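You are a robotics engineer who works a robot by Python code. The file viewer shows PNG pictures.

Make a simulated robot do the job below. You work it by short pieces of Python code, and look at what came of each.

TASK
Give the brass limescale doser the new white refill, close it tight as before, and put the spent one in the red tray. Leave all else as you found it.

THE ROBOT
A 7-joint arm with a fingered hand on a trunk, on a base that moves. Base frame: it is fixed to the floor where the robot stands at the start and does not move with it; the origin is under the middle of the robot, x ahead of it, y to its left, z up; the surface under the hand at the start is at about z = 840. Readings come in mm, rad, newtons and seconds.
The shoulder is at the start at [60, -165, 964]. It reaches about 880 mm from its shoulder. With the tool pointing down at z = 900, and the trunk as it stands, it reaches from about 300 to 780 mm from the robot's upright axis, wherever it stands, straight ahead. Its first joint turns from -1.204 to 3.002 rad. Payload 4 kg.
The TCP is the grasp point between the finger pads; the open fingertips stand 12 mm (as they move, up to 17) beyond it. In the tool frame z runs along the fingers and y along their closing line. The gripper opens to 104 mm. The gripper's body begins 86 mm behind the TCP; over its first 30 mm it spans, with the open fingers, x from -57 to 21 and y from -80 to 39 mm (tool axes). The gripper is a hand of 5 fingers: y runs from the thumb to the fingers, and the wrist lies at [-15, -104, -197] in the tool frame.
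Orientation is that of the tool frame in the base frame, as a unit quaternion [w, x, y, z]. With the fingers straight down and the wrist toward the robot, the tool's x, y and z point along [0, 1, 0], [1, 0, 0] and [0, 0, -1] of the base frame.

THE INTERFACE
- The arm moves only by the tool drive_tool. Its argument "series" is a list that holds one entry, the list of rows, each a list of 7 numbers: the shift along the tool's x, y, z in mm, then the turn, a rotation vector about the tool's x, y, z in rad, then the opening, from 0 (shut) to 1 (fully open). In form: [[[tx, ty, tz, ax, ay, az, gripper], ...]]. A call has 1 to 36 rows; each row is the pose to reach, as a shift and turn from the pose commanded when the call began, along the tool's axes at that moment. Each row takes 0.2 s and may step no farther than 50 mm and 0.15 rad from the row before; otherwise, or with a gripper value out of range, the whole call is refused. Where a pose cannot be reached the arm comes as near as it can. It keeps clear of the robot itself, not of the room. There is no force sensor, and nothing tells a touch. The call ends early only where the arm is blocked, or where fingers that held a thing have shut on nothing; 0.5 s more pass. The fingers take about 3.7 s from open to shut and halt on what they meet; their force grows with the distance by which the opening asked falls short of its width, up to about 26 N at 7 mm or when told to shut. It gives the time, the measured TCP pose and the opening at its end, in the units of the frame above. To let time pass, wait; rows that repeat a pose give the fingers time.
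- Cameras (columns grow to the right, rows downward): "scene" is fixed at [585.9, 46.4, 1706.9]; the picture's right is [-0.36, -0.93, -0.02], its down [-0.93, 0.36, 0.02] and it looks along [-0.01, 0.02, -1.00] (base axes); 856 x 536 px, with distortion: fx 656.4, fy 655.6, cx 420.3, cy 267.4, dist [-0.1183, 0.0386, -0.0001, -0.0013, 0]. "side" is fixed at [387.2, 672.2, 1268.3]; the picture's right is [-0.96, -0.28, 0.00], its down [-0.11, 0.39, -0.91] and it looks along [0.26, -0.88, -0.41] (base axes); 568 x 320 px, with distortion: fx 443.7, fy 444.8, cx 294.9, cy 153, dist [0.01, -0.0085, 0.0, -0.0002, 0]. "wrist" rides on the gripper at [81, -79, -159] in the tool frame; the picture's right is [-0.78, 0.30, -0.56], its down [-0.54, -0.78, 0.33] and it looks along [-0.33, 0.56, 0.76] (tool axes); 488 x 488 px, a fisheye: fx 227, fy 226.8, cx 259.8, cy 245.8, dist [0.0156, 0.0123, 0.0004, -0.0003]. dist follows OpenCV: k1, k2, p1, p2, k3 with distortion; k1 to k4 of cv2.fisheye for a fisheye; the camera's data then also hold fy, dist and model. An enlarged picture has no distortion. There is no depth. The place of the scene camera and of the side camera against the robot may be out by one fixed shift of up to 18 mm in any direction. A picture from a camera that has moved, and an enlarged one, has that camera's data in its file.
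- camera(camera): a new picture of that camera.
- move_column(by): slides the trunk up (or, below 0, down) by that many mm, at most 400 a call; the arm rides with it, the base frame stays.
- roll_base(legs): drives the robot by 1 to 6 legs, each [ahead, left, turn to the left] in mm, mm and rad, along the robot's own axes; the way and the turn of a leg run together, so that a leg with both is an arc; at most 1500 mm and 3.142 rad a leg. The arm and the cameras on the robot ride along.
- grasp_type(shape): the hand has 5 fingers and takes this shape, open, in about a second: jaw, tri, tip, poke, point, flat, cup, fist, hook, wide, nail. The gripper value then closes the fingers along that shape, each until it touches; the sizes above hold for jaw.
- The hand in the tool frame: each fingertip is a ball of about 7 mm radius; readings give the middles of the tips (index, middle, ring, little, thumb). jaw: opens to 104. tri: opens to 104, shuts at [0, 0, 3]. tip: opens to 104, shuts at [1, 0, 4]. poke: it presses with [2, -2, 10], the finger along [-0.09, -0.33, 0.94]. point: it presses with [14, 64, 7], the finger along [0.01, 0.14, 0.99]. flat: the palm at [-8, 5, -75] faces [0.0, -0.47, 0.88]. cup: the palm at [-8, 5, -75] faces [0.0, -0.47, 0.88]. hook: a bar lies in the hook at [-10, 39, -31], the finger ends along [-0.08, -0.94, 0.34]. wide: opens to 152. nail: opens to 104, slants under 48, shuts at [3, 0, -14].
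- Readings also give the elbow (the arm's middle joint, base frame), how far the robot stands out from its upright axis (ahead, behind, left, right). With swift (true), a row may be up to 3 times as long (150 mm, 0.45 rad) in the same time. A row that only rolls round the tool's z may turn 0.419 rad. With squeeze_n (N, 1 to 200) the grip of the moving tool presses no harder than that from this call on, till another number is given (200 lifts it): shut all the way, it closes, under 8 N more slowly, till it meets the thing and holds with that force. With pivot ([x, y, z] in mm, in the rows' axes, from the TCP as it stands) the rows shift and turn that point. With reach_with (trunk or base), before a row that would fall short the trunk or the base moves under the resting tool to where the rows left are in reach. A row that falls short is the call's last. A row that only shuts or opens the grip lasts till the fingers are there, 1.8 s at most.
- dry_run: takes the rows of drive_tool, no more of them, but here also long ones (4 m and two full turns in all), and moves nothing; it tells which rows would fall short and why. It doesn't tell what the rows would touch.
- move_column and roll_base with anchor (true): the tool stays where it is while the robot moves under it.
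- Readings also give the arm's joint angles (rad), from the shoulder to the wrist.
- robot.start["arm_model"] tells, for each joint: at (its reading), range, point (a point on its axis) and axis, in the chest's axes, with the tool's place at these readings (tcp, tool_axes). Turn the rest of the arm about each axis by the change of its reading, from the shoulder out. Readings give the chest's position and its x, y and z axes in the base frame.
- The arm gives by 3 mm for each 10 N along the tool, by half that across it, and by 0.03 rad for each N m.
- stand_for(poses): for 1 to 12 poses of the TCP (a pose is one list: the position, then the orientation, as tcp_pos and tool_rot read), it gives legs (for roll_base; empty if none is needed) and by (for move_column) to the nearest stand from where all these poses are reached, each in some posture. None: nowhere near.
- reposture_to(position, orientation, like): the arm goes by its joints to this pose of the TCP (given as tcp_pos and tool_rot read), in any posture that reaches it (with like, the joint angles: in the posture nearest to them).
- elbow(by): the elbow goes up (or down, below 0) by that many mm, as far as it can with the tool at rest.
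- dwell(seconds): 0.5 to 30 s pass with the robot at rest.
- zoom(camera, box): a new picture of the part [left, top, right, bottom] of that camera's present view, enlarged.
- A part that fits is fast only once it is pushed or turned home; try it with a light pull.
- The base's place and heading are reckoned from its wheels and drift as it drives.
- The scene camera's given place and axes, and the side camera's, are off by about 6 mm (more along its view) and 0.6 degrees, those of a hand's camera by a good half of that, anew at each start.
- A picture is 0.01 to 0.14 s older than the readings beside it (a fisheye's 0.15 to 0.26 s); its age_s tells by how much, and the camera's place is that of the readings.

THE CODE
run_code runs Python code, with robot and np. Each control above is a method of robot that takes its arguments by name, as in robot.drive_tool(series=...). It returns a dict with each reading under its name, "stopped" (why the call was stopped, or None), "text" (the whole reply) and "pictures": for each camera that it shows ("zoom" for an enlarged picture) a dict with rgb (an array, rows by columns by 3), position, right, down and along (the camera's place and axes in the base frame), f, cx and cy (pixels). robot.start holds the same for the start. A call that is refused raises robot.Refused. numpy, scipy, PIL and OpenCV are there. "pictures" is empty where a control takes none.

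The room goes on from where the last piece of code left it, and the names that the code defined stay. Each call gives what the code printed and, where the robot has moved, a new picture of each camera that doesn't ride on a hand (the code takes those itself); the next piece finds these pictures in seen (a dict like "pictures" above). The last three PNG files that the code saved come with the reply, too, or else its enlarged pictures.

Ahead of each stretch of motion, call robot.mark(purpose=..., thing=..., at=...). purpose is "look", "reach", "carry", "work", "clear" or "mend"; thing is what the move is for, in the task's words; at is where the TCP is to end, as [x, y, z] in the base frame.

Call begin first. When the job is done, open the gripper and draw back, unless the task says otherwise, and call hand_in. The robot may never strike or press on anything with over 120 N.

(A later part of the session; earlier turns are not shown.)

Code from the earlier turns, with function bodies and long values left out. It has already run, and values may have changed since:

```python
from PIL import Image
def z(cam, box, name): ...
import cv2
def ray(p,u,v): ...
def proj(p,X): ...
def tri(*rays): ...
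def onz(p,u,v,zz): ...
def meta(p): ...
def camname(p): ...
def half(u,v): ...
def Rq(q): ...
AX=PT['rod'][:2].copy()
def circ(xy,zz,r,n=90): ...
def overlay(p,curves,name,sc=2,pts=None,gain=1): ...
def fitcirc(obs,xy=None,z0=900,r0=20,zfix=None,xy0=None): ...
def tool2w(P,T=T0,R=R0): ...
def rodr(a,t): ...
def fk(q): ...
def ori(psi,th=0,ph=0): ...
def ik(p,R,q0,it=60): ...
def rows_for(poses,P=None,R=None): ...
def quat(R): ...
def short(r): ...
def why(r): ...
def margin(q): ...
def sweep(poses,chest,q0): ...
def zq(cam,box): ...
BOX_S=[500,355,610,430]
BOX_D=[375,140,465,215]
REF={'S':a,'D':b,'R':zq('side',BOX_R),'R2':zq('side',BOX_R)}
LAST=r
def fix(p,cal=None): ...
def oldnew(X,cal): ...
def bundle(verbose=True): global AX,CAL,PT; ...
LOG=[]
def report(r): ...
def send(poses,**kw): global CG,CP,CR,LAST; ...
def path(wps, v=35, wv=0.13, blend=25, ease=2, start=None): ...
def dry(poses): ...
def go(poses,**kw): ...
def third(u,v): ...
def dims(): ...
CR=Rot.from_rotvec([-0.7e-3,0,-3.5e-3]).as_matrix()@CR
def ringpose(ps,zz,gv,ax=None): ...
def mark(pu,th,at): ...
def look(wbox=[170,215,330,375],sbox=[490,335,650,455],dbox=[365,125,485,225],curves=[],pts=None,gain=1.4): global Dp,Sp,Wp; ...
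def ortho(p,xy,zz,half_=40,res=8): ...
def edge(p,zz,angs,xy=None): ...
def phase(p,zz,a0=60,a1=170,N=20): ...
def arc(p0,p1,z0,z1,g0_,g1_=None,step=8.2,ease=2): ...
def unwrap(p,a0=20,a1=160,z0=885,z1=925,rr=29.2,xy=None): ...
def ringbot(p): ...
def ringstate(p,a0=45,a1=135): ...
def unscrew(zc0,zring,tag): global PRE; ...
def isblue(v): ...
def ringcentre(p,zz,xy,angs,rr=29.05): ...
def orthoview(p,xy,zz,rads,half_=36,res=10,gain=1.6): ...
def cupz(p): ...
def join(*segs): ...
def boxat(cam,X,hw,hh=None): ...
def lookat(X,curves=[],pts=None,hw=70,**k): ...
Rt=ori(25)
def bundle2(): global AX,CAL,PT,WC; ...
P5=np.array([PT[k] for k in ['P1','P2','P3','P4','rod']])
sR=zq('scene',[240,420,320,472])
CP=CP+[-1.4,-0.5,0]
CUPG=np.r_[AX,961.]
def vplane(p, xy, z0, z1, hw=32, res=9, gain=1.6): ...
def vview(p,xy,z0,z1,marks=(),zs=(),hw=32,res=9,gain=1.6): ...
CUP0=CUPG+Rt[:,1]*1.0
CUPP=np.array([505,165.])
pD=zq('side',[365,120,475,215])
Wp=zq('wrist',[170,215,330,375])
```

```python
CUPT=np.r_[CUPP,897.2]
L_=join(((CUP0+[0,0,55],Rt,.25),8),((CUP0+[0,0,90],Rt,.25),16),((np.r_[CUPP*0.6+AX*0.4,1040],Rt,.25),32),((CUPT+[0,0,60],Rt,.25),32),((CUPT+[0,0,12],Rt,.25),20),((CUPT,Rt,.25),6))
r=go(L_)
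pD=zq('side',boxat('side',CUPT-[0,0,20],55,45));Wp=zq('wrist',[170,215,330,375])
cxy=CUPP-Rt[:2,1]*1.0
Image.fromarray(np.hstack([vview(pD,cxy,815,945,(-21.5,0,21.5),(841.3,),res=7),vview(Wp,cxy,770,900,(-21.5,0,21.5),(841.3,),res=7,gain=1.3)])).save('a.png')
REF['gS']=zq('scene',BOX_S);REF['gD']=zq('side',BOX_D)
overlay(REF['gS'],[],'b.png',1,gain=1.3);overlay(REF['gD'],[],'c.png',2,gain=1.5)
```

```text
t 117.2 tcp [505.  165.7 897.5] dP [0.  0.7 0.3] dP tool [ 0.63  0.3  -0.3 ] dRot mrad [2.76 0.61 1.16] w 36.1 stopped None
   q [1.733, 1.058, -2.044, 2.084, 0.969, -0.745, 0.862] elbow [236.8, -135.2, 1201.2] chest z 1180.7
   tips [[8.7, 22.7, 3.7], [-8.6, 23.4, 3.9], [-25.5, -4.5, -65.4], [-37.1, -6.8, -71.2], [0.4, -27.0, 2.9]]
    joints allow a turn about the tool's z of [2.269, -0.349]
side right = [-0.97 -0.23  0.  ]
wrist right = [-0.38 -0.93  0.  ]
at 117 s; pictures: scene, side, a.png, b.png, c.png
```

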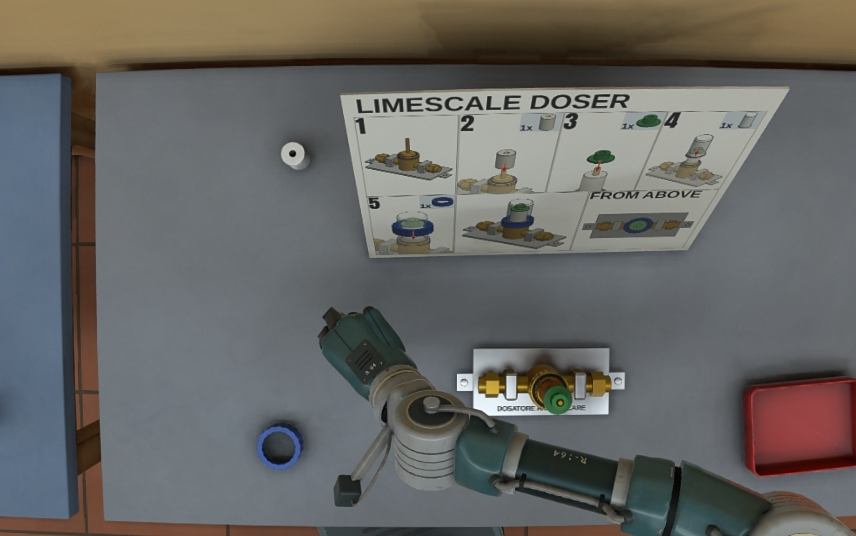

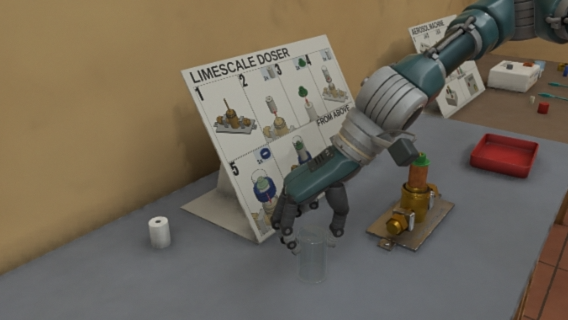

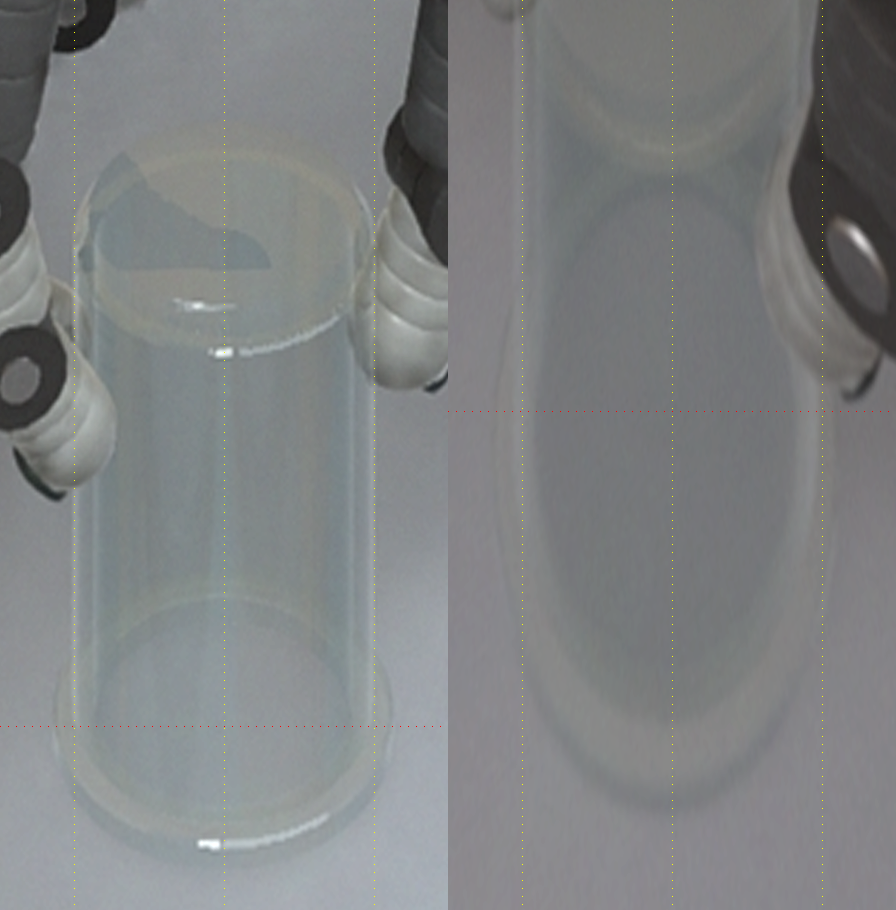

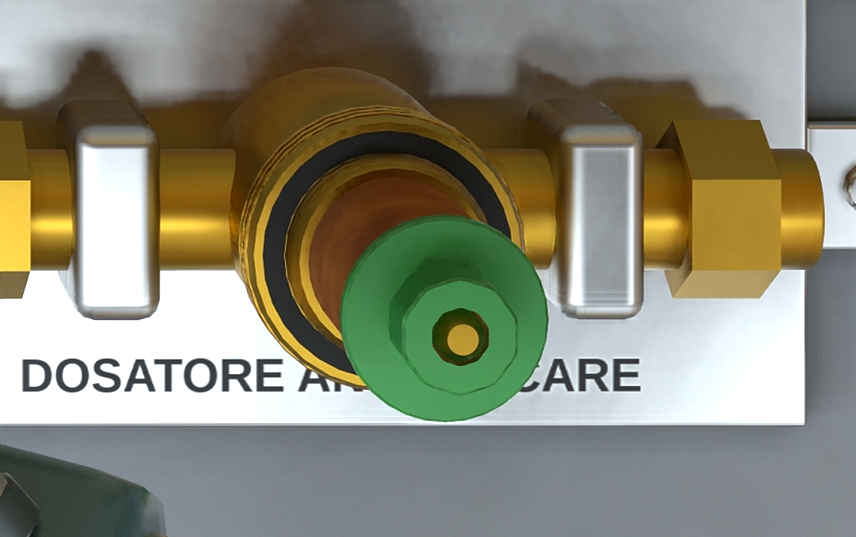

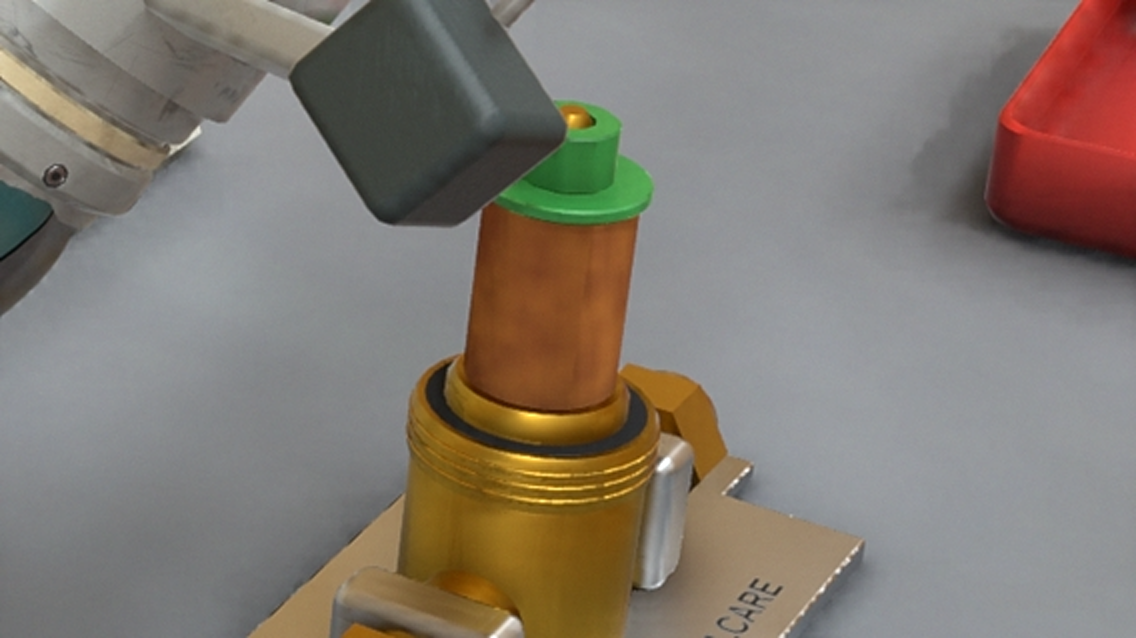

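```python
GRG=np.r_[AX+Rt[:2,1]*0.0,965.6]
mark('clear','clear cup of the limescale doser',CUPT+[0,0,50])
r=go([(CP,CR,0.62)])
mark('reach','green retainer of the limescale doser',GRG)
L_=join(((CUPT+[0,0,20],Rt,.62),10),((CUPT+[0,0,60],Rt,.62),22),((np.r_[CUPP*0.55+AX*0.45,1005],Rt,.45),34),((GRG+[0,0,45],Rt,.34),34),((GRG+[0,0,14],Rt,.34),14))
r=go(L_)
look(pts=P5,dbox=[370,115,470,200])
Sp=zq('scene',boxat('scene',np.r_[CUPP,880],50));overlay(Sp,[circ(cxy,841.3,24.3),circ(cxy,913.7,21.3)],'b.png',1,gain=1.3)
```

```text
t 118.8 tcp [505.5 164.8 897.7] dP [ 0.5 -0.2  0.5] dP tool [-0.39  0.37 -0.5 ] dRot mrad [2.76 0.61 1.16] w 64.1 stopped None
   q [1.733, 1.058, -2.044, 2.084, 0.97, -0.745, 0.86] elbow [239.9, -133.8, 1198.6] chest z 1180.7
   tips [[8.5, 39.6, 3.6], [-8.9, 39.1, 3.6], [-25.1, -6.5, -55.1], [-36.8, -8.3, -63.3], [0.8, -40.4, 2.8]]
    joints allow a turn about the tool's z of [2.269, -0.349]
t 122.5 tcp [369.2 -30.  977.6] dP [ 1.36  0.54 -2.  ] dP tool [-0.09  1.46  2.  ] dRot mrad [2.76 0.61 1.16] w 34.8 stopped None
   q [2.046, 1.904, -1.953, 2.236, 1.557, -1.075, -0.106] elbow [-24.3, -172.2, 1131.3] chest z 1180.9
   tips [[8.7, 23.8, 3.8], [-9.4, 24.7, 2.9], [-24.5, -6.9, -56.6], [-36.0, -8.0, -60.7], [-0.6, -24.9, 3.6]]
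    joints allow a turn about the tool's z of [2.618, -3.316]
at 122 s; pictures: scene, side, a.png, c.png, b.png
```

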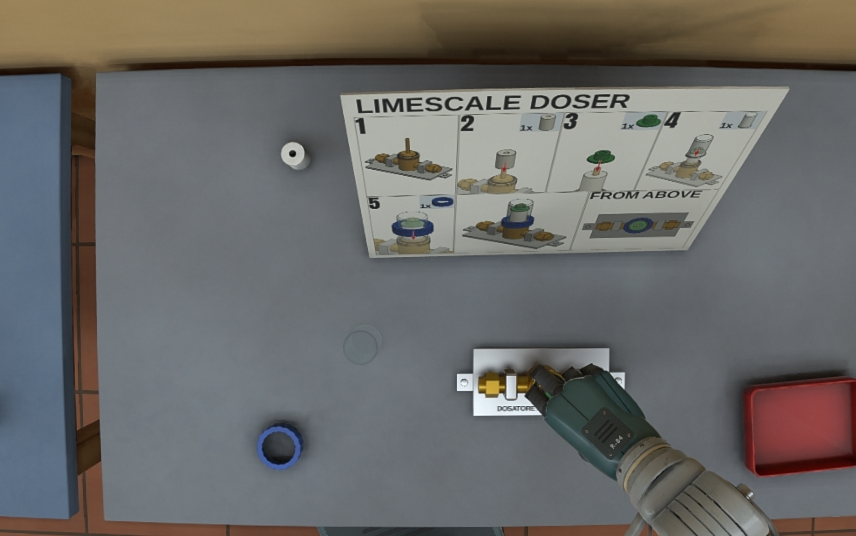

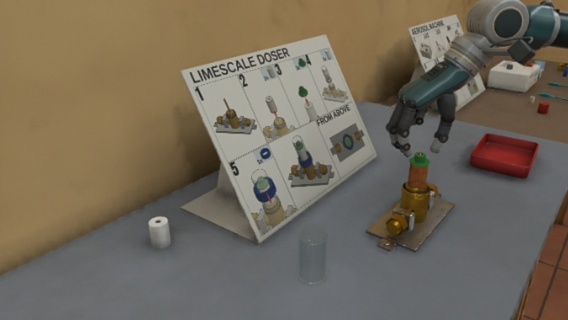

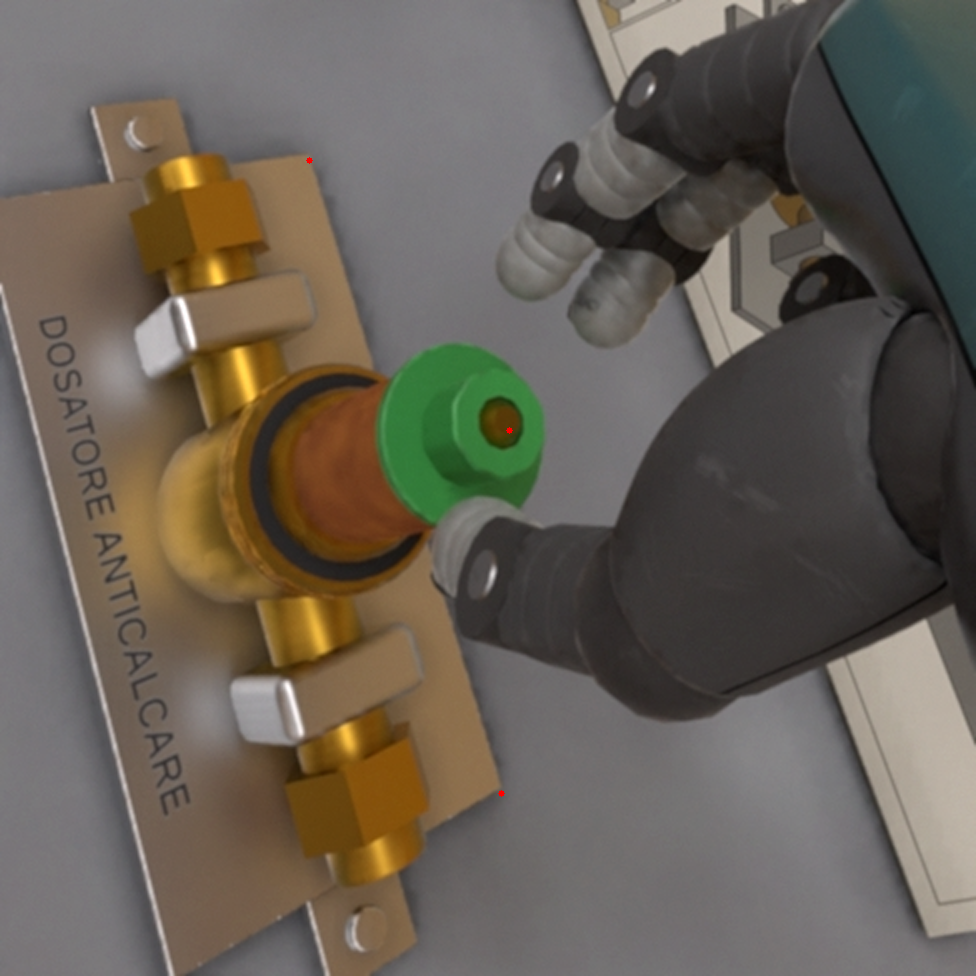

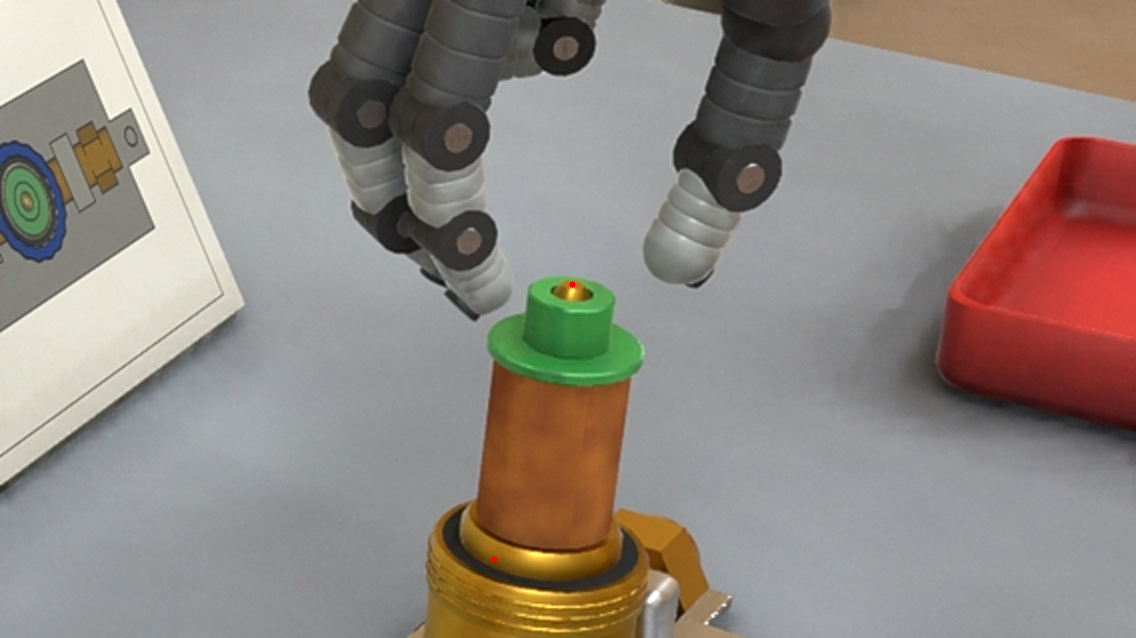

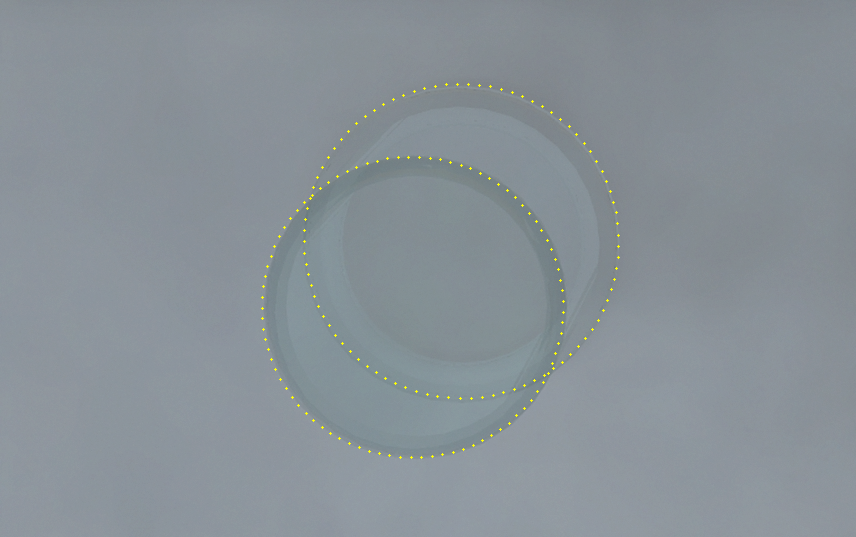

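```python
def atcmd(p,P=None,R=None):
    P=CP if P is None else P;R=CR if R is None else R
    Tm=np.array(LAST['tcp_pos']);Rm=Rq(LAST['tool_rot']);q=dict(p);M=R@Rm.T
    q['position']=P+M@(np.array(p['position'])-Tm)
    for k_ in ('right','down','along'): q[k_]=M@np.array(p[k_])
    return q
print(Rq(LAST['tool_rot']).T@(Wp['position']-np.array(LAST['tcp_pos'])))
print('rod seen, in command frame',onz(fix(atcmd(Wp)),*half(507,422),968.95),AX)
r=go(path([(GRG,Rt,.30)],v=7,ease=1)+[(GRG,Rt,0.0)],squeeze_n=8)
look(pts=P5,dbox=[380,125,465,185],wbox=[205,240,305,340])
print(Rq(LAST['tool_rot']).T@(Wp['position']-np.array(LAST['tcp_pos'])))
```

```text
[  82.16  -77.6  -159.72]
rod seen, in command frame [368.29 -30.41 968.95] [367.84 -30.54]
t 125.0 tcp [367.7 -29.2 967.4] dP [-0.14  1.34  1.8 ] dP tool [ 1.27  0.44 -1.8 ] dRot mrad [ 1.69 -1.07  1.16] w 14.5 stopped None
   q [2.025, 1.911, -1.977, 2.238, 1.536, -1.037, -0.113] elbow [-26.0, -171.1, 1131.3] chest z 1180.9
   tips [[8.8, 11.8, 4.4], [-8.5, 16.6, 4.3], [-25.4, -7.0, -62.0], [-35.9, -7.5, -67.6], [0.3, -16.1, 2.8]]
    joints allow a turn about the tool's z of [2.443, -3.316]
[  79.72  -78.23 -157.85]
at 125 s; pictures: scene, side, a.png, b.png, c.png
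```

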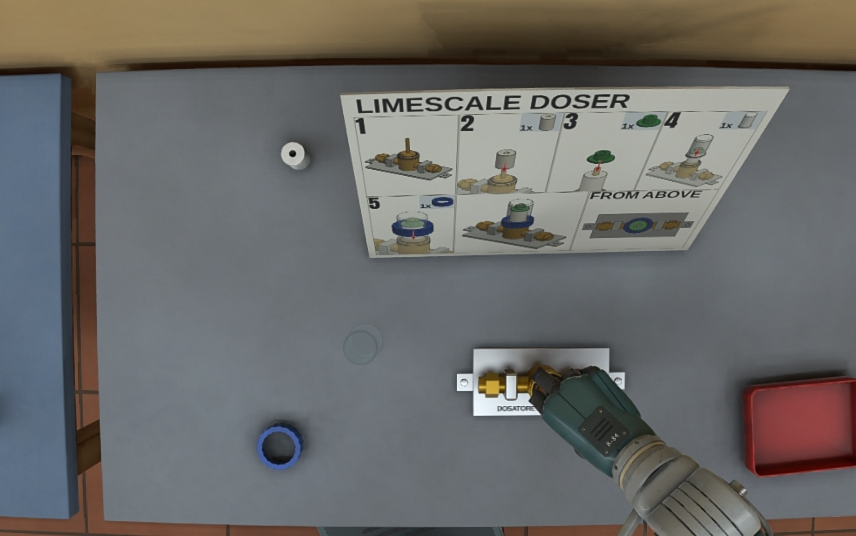

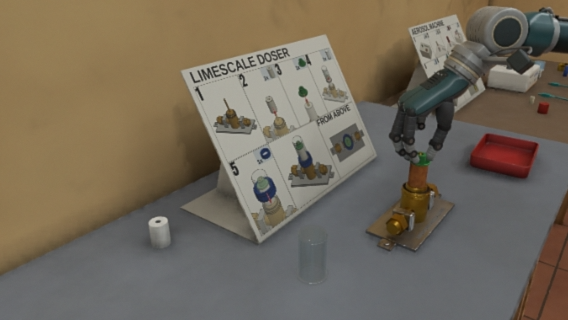

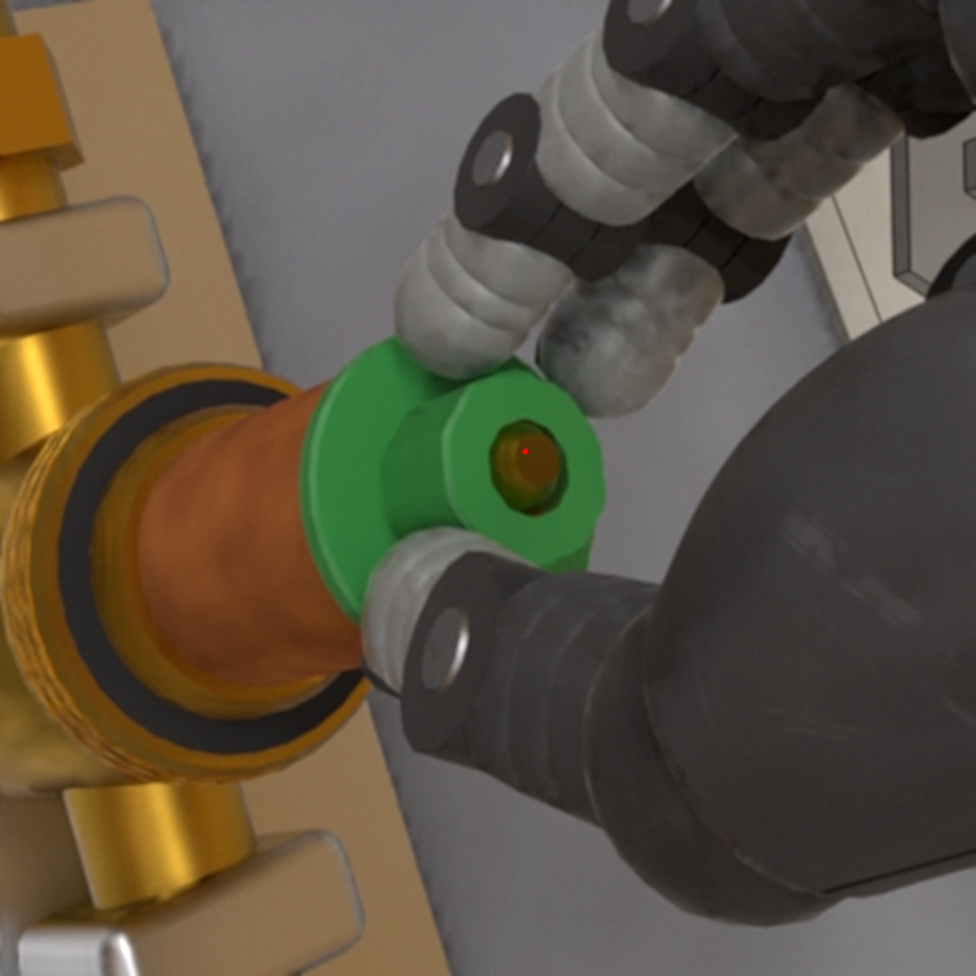

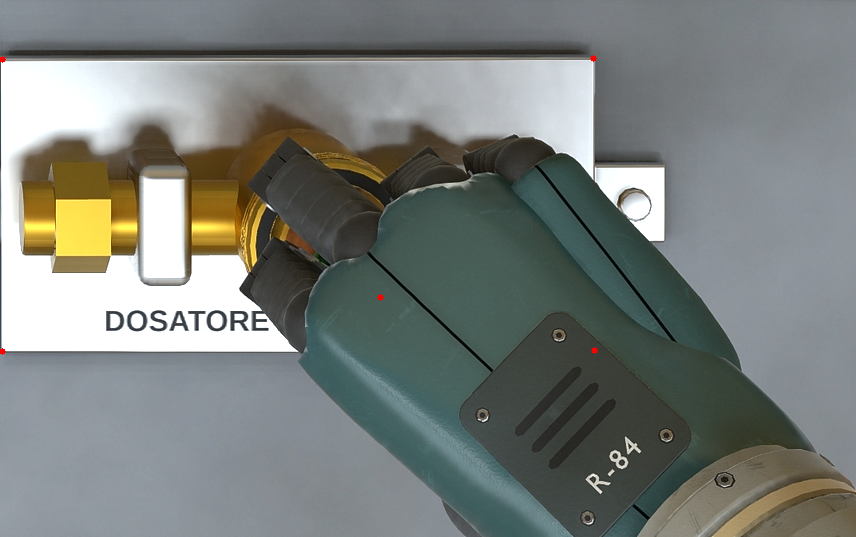

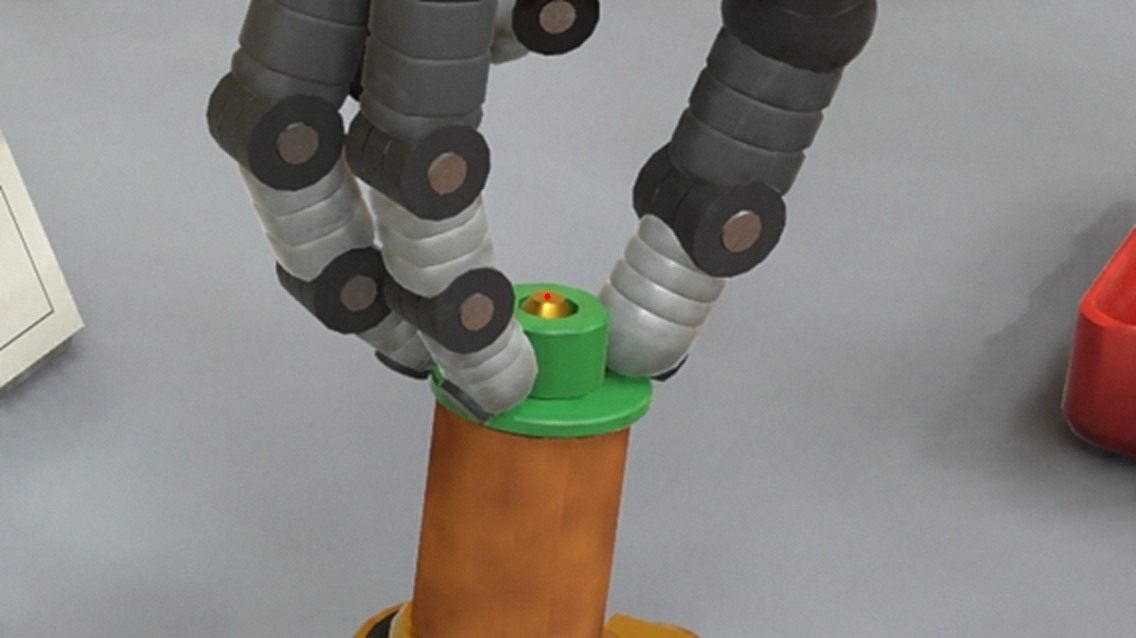

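```python
def pinw(p,uv,X):
    # shift a hand-camera picture's place so that it sees the known point X at uv
    q=dict(p);o,d=ray(fix(p),*uv);e=(X-o)-d*((X-o)@d);q['position']=np.array(p['position'])+e;return q
Wq=pinw(Wp,half(538,463),PT['rod'])
for nm,uv in [('index',(466,306)),('middle',(606,347)),('thumb',(437,605))]:
    X=onz(fix(Wq),*half(*uv),961.8);print(nm,Rt.T@(X-np.r_[AX,961.8]),np.linalg.norm(X[:2]-AX))
print(robot.camera(camera='side')['text'])
Image.fromarray(np.hstack([orthoview(Wq,AX,961.8,[9.3,16.3],half_=30,gain=1.3),vview(Dp,AX,935,995,(0,),(954,966.3),hw=30,res=10)])).save('a.png')
```

```text
index [ 9.55 14.15  0.  ] 17.073443163381675
middle [-7.06 18.85  0.  ] 20.125810081495178
thumb [  1.58 -14.36   0.  ] 14.447364944012362
taken
side right = [-1.    0.02  0.  ]
at 125 s; pictures: a.png
```

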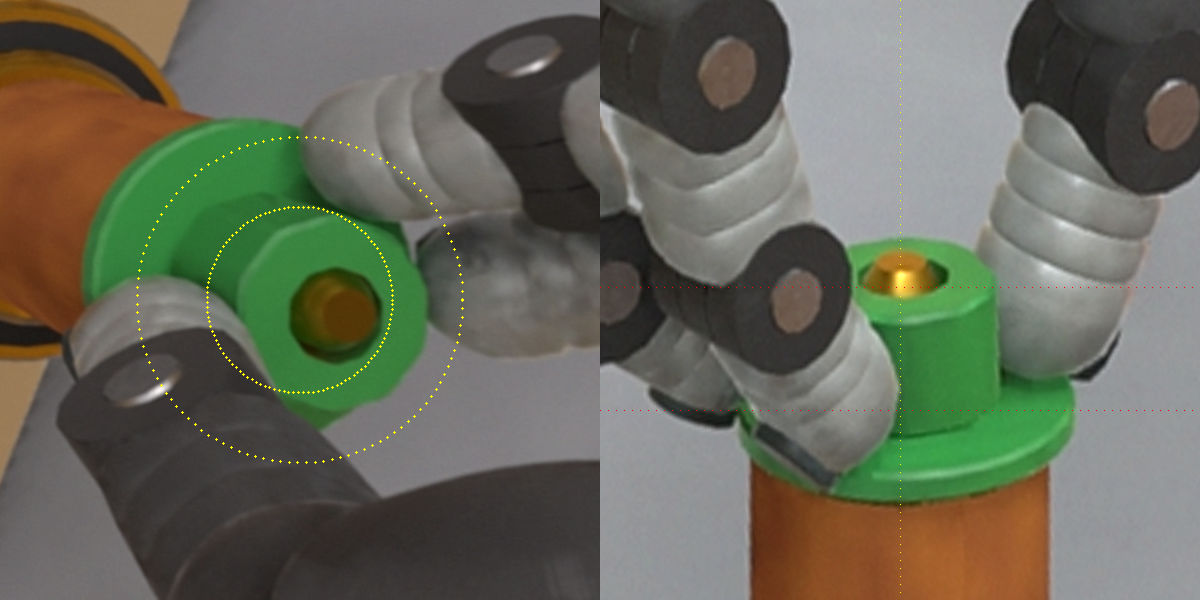

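```python
Rgr=ori(25,0,-2.5);print(Rgr[:,1])
GRG=np.r_[AX,963.3]-Rgr@np.array([0,-0.5,3.6])
mark('mend','green retainer of the limescale doser',GRG)
r=go([(CP,CR,0.24),(GRG,Rgr,0.24),(GRG,Rgr,0.0)])
look(pts=P5,dbox=[380,125,465,185],wbox=[205,240,305,340])
Image.fromarray(np.hstack([orthoview(Wp,AX,963.3,[9.3,16.3],half_=30,gain=1.3),vview(Dp,AX,935,995,(0,),(954,966.3),hw=30,res=10)])).save('b.png')
```

```text
[0.91 0.42 0.04]
t 127.5 tcp [368.3 -29.7 967.1] dP [0.15 0.69 0.18] dP tool [ 0.56  0.44 -0.16] dRot mrad [1.12 3.31 2.9 ] w 10.6 stopped None
   q [2.026, 1.941, -1.983, 2.244, 1.543, -1.002, -0.14] elbow [-40.2, -168.9, 1130.0] chest z 1180.9
   tips [[9.3, 11.3, 4.0], [-10.1, 12.4, 4.2], [-23.3, -7.0, -60.1], [-36.1, -7.5, -66.1], [0.9, -14.6, 2.7]]
    joints allow a turn about the tool's z of [2.618, -3.316]
side right = [-1.    0.02  0.  ]
at 127 s; pictures: scene, side, a.png, c.png, b.png
```

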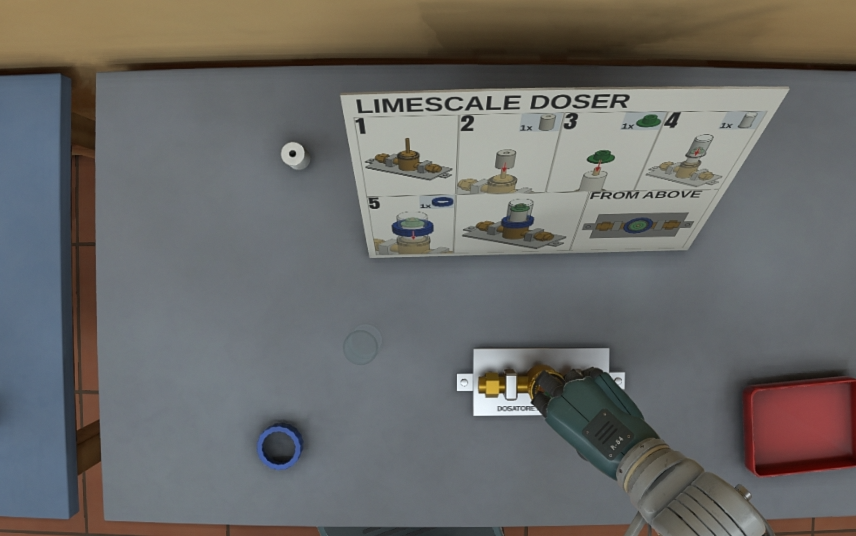

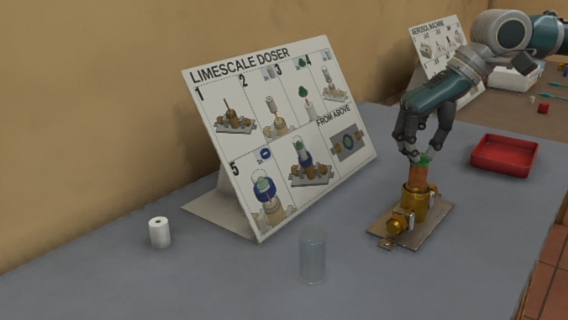

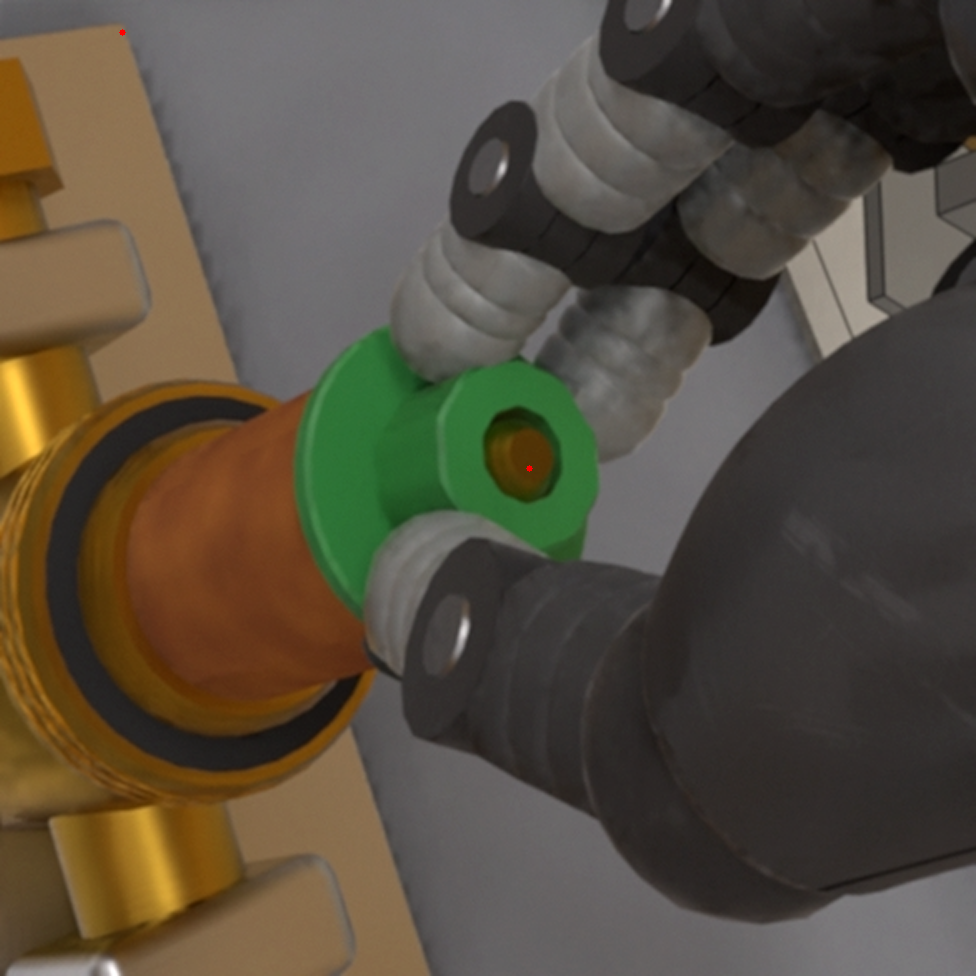

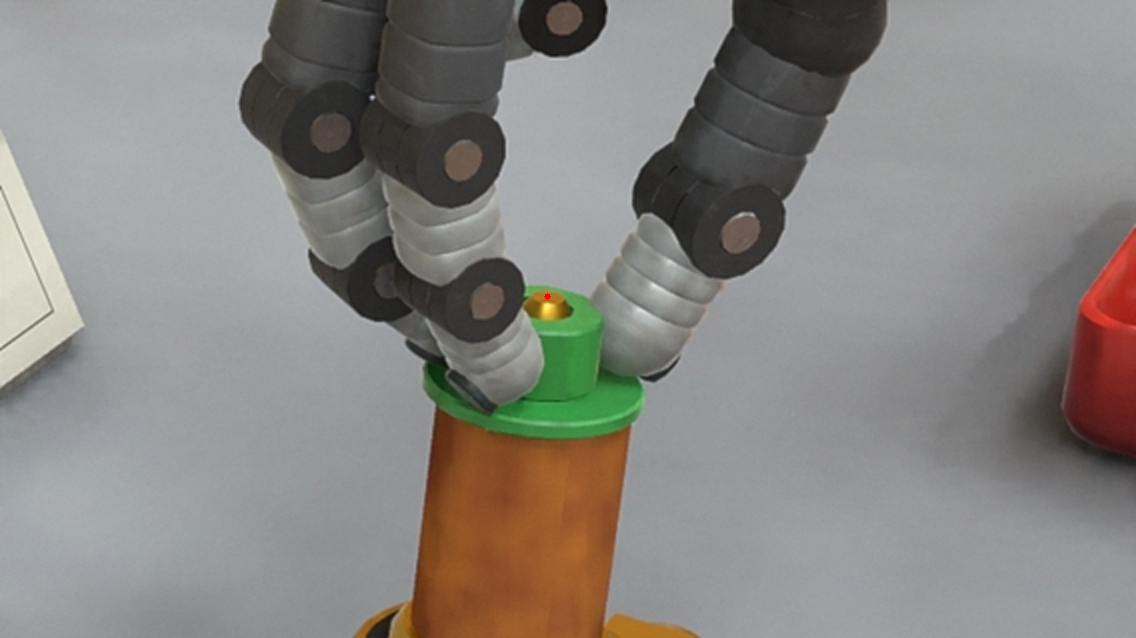

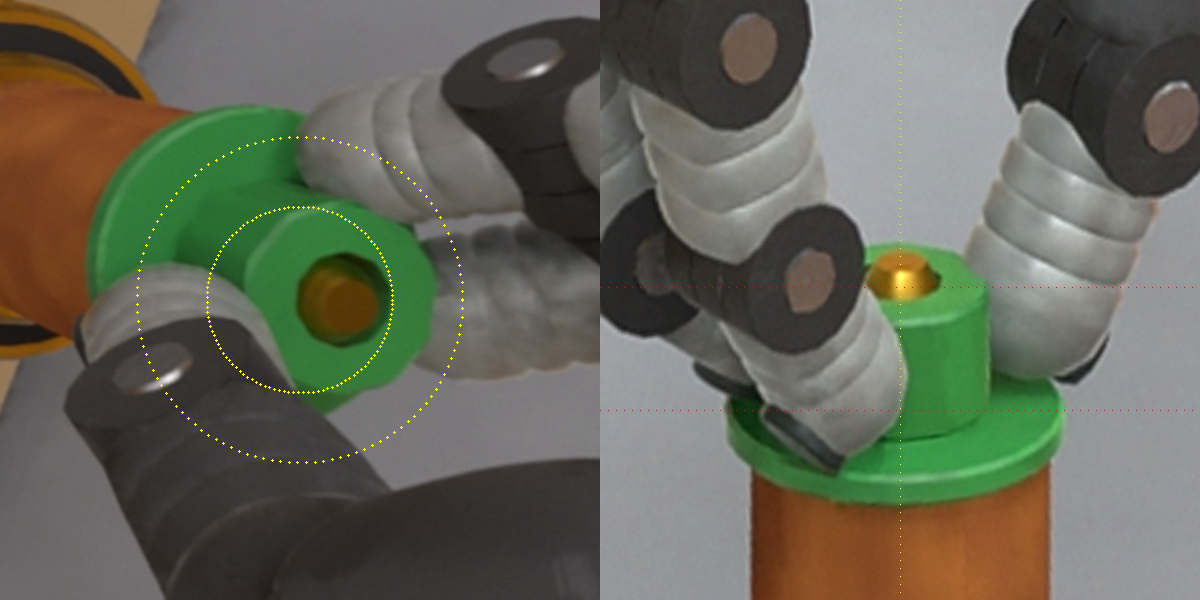

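```python
GR0=GRG+[-0.6,-0.5,0]
GRP=np.array([415,135.]);GRT=np.r_[GRP,GRG[2]-110.0]
mark('carry','green retainer of the limescale doser',GRT)
r=go(join(((GR0+[0,0,2],Rgr,0),3),((GR0+[0,0,24],Rgr,0),7)))
look(pts=P5,dbox=[380,115,465,180],wbox=[195,240,305,340])
REF['grW']=Wp;REF['grD']=Dp
Image.fromarray(np.hstack([vview(Wp,AX,925,1015,(-17,0,17),(951,975),hw=30,res=10,gain=1.3),vview(Dp,AX,925,1015,(-17,0,17),(951,975),hw=30,res=10)])).save('b.png')
```

```text
t 129.0 tcp [370.  -30.5 989.6] dP [ 2.45  0.39 -1.32] dP tool [-0.68  2.33  1.42] dRot mrad [ 2.34 -2.21  2.87] w 9.5 stopped None
   q [2.066, 1.936, -1.932, 2.248, 1.583, -1.077, -0.127] elbow [-31.1, -169.5, 1125.8] chest z 1180.5
   tips [[9.3, 11.3, 4.0], [-10.1, 12.4, 4.2], [-25.1, -5.1, -64.6], [-36.4, -6.2, -70.0], [0.9, -14.6, 2.7]]
    joints allow a turn about the tool's z of [2.618, -3.316]
wrist right = [-0.33 -0.94  0.  ]
side right = [-1.    0.02  0.  ]
at 129 s; pictures: scene, side, a.png, c.png, b.png
```

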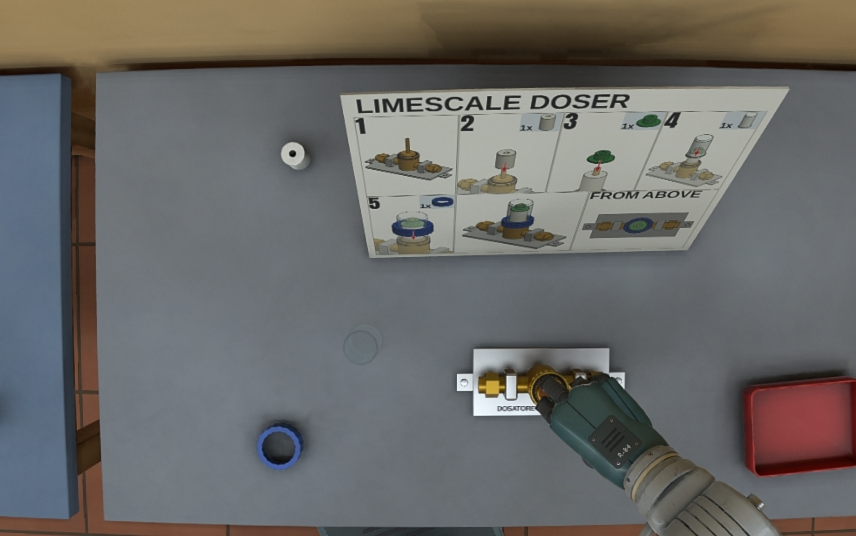

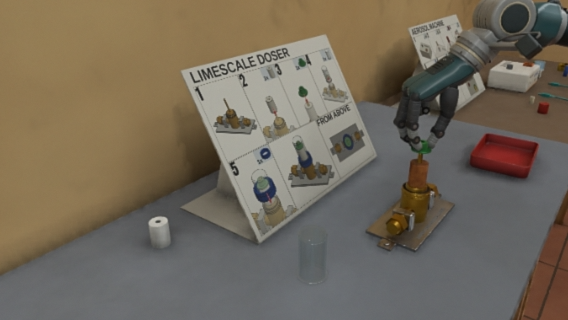

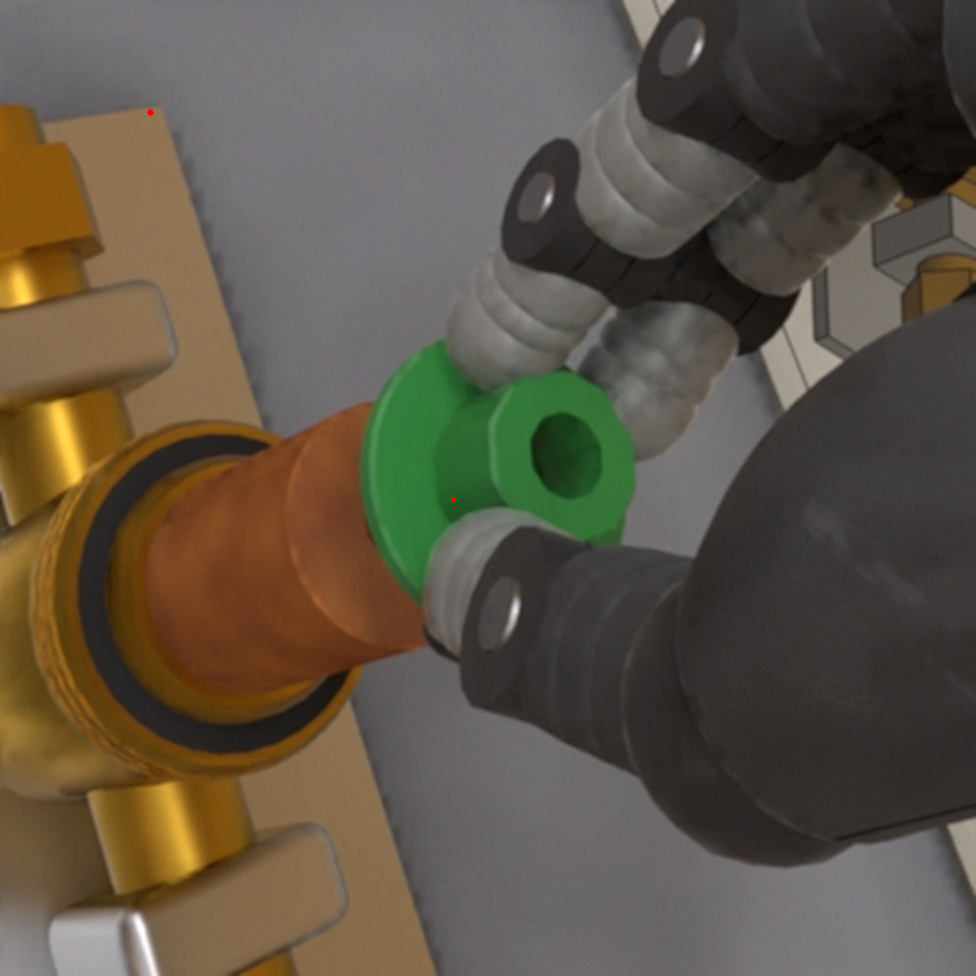

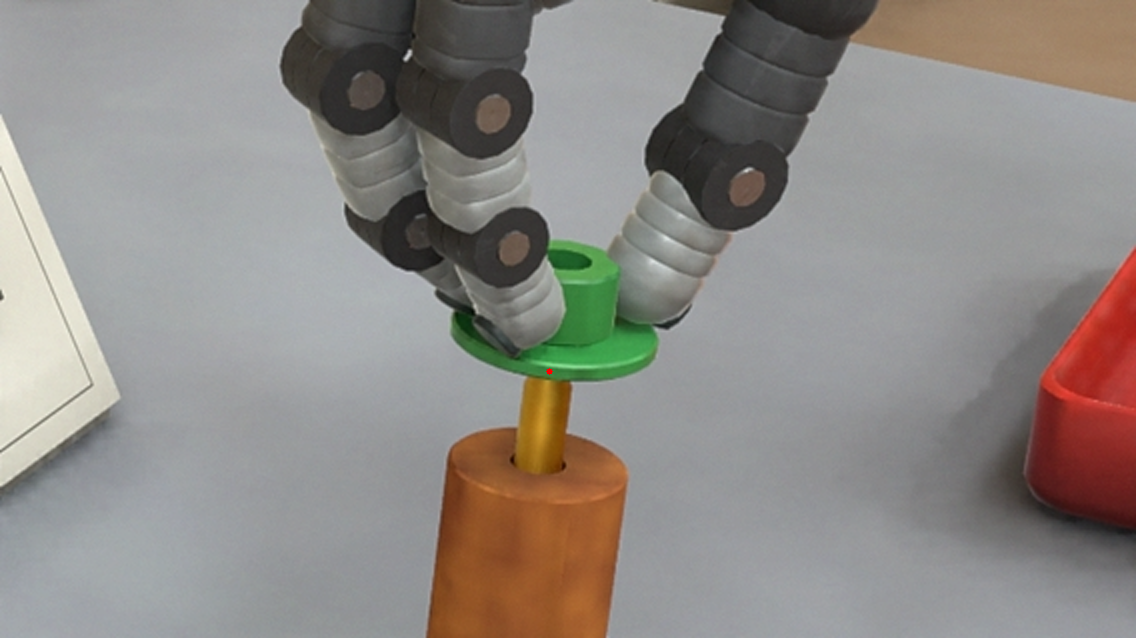

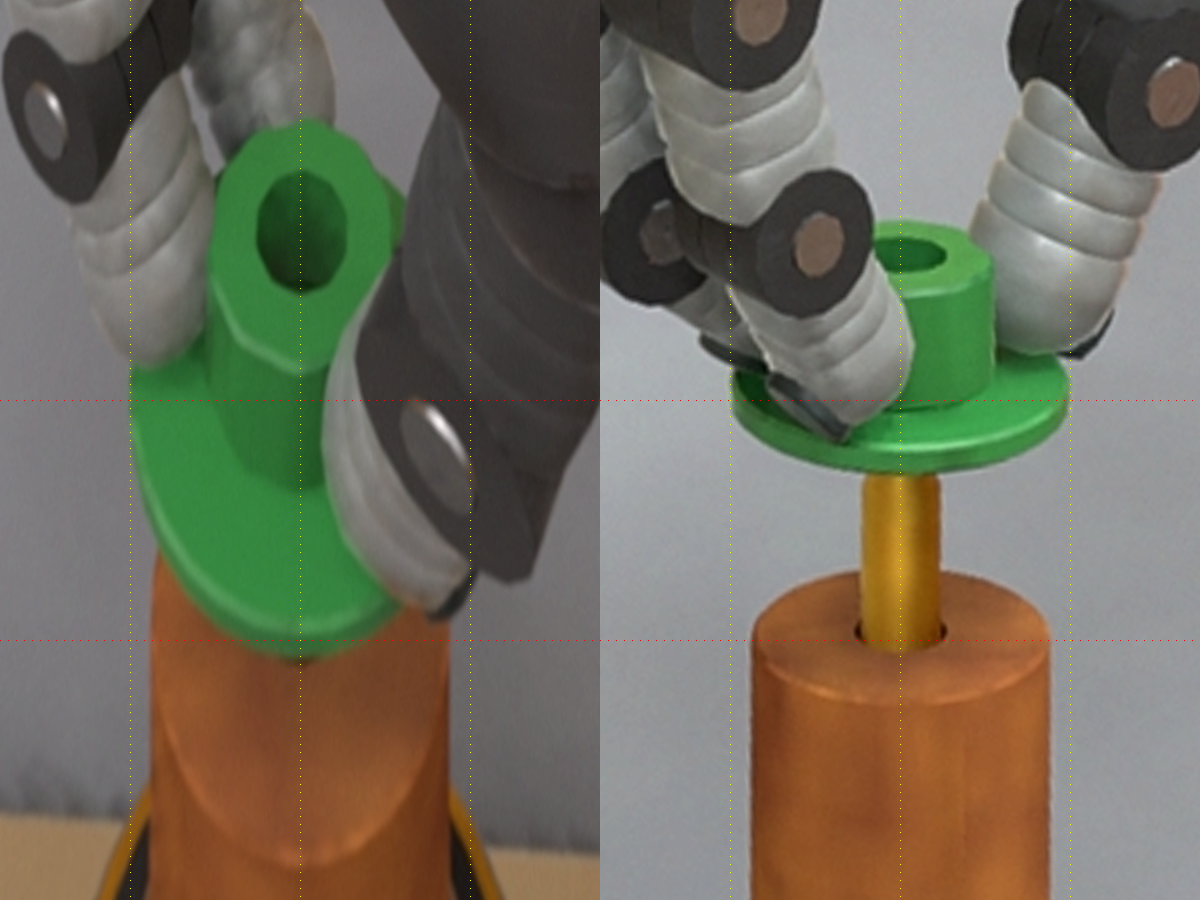

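```python
def simq(poses):
    q=np.array(LAST['joint angles']);ch=np.array(LAST['chest position']);CA=np.array(LAST['chest axes']);out=[]
    for p,R,_ in poses:
        q,e=ik(CA@(p-ch),CA@R,q,8);out.append(q)
    return np.array(out)
GRP=np.array([435,125.]);GRT=np.r_[GRP,GRG[2]-110.2]
L_=join(((CP+[0,0,8],Rgr,0),12),((np.r_[GRP*0.55+AX*0.45,992],Rgr,0),30),((GRT+[0,0,60],Rgr,0),30),((GRT+[0,0,10],Rgr,0),20),((GRT,Rgr,0),5))
Q=simq(L_);print(Q[::3],np.abs(np.diff(Q,axis=0)).max(0));assert Q[:,5].max()<-0.3
mark('carry','green retainer of the limescale doser',GRT)
r=go(L_)
lookat(GRT,[circ(GRP+[0.3,0.35],841.3,17)],hw=50,wbox=[195,240,305,340])
REF['rodS']=zq('scene',BOX_S);overlay(REF['rodS'],[],'b.png',1,gain=1.3)
```

```text
[[ 2.07  1.94 -1.92  2.24  1.6  -1.09 -0.13]
 [ 2.06  1.75 -1.99  2.32  1.45 -0.99  0.16]
 [ 1.96  1.49 -2.13  2.34  1.13 -0.81  0.56]
 [ 1.79  1.32 -2.2   2.29  0.8  -0.69  0.87]
 [ 1.71  1.29 -2.21  2.25  0.67 -0.64  0.95]] [0.06 0.09 0.05 0.03 0.13 0.06 0.14]
t 132.3 tcp [434.6 124.4 856.8] dP [-0.4  -0.6   0.08] dP tool [-0.37 -0.61 -0.11] dRot mrad [0.05 1.62 2.86] w 9.0 stopped None
   q [1.676, 1.3, -2.157, 2.258, 0.686, -0.66, 0.93] elbow [161.7, -170.8, 1179.5] chest z 1178.6
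   tips [[9.3, 11.3, 4.0], [-8.0, 12.3, 5.3], [-25.1, -5.1, -64.6], [-36.2, -5.8, -70.6], [-1.5, -14.6, 3.0]]
    joints allow a turn about the tool's z of [2.094, -0.175]
at 132 s; pictures: scene, side, a.png, c.png, b.png
```

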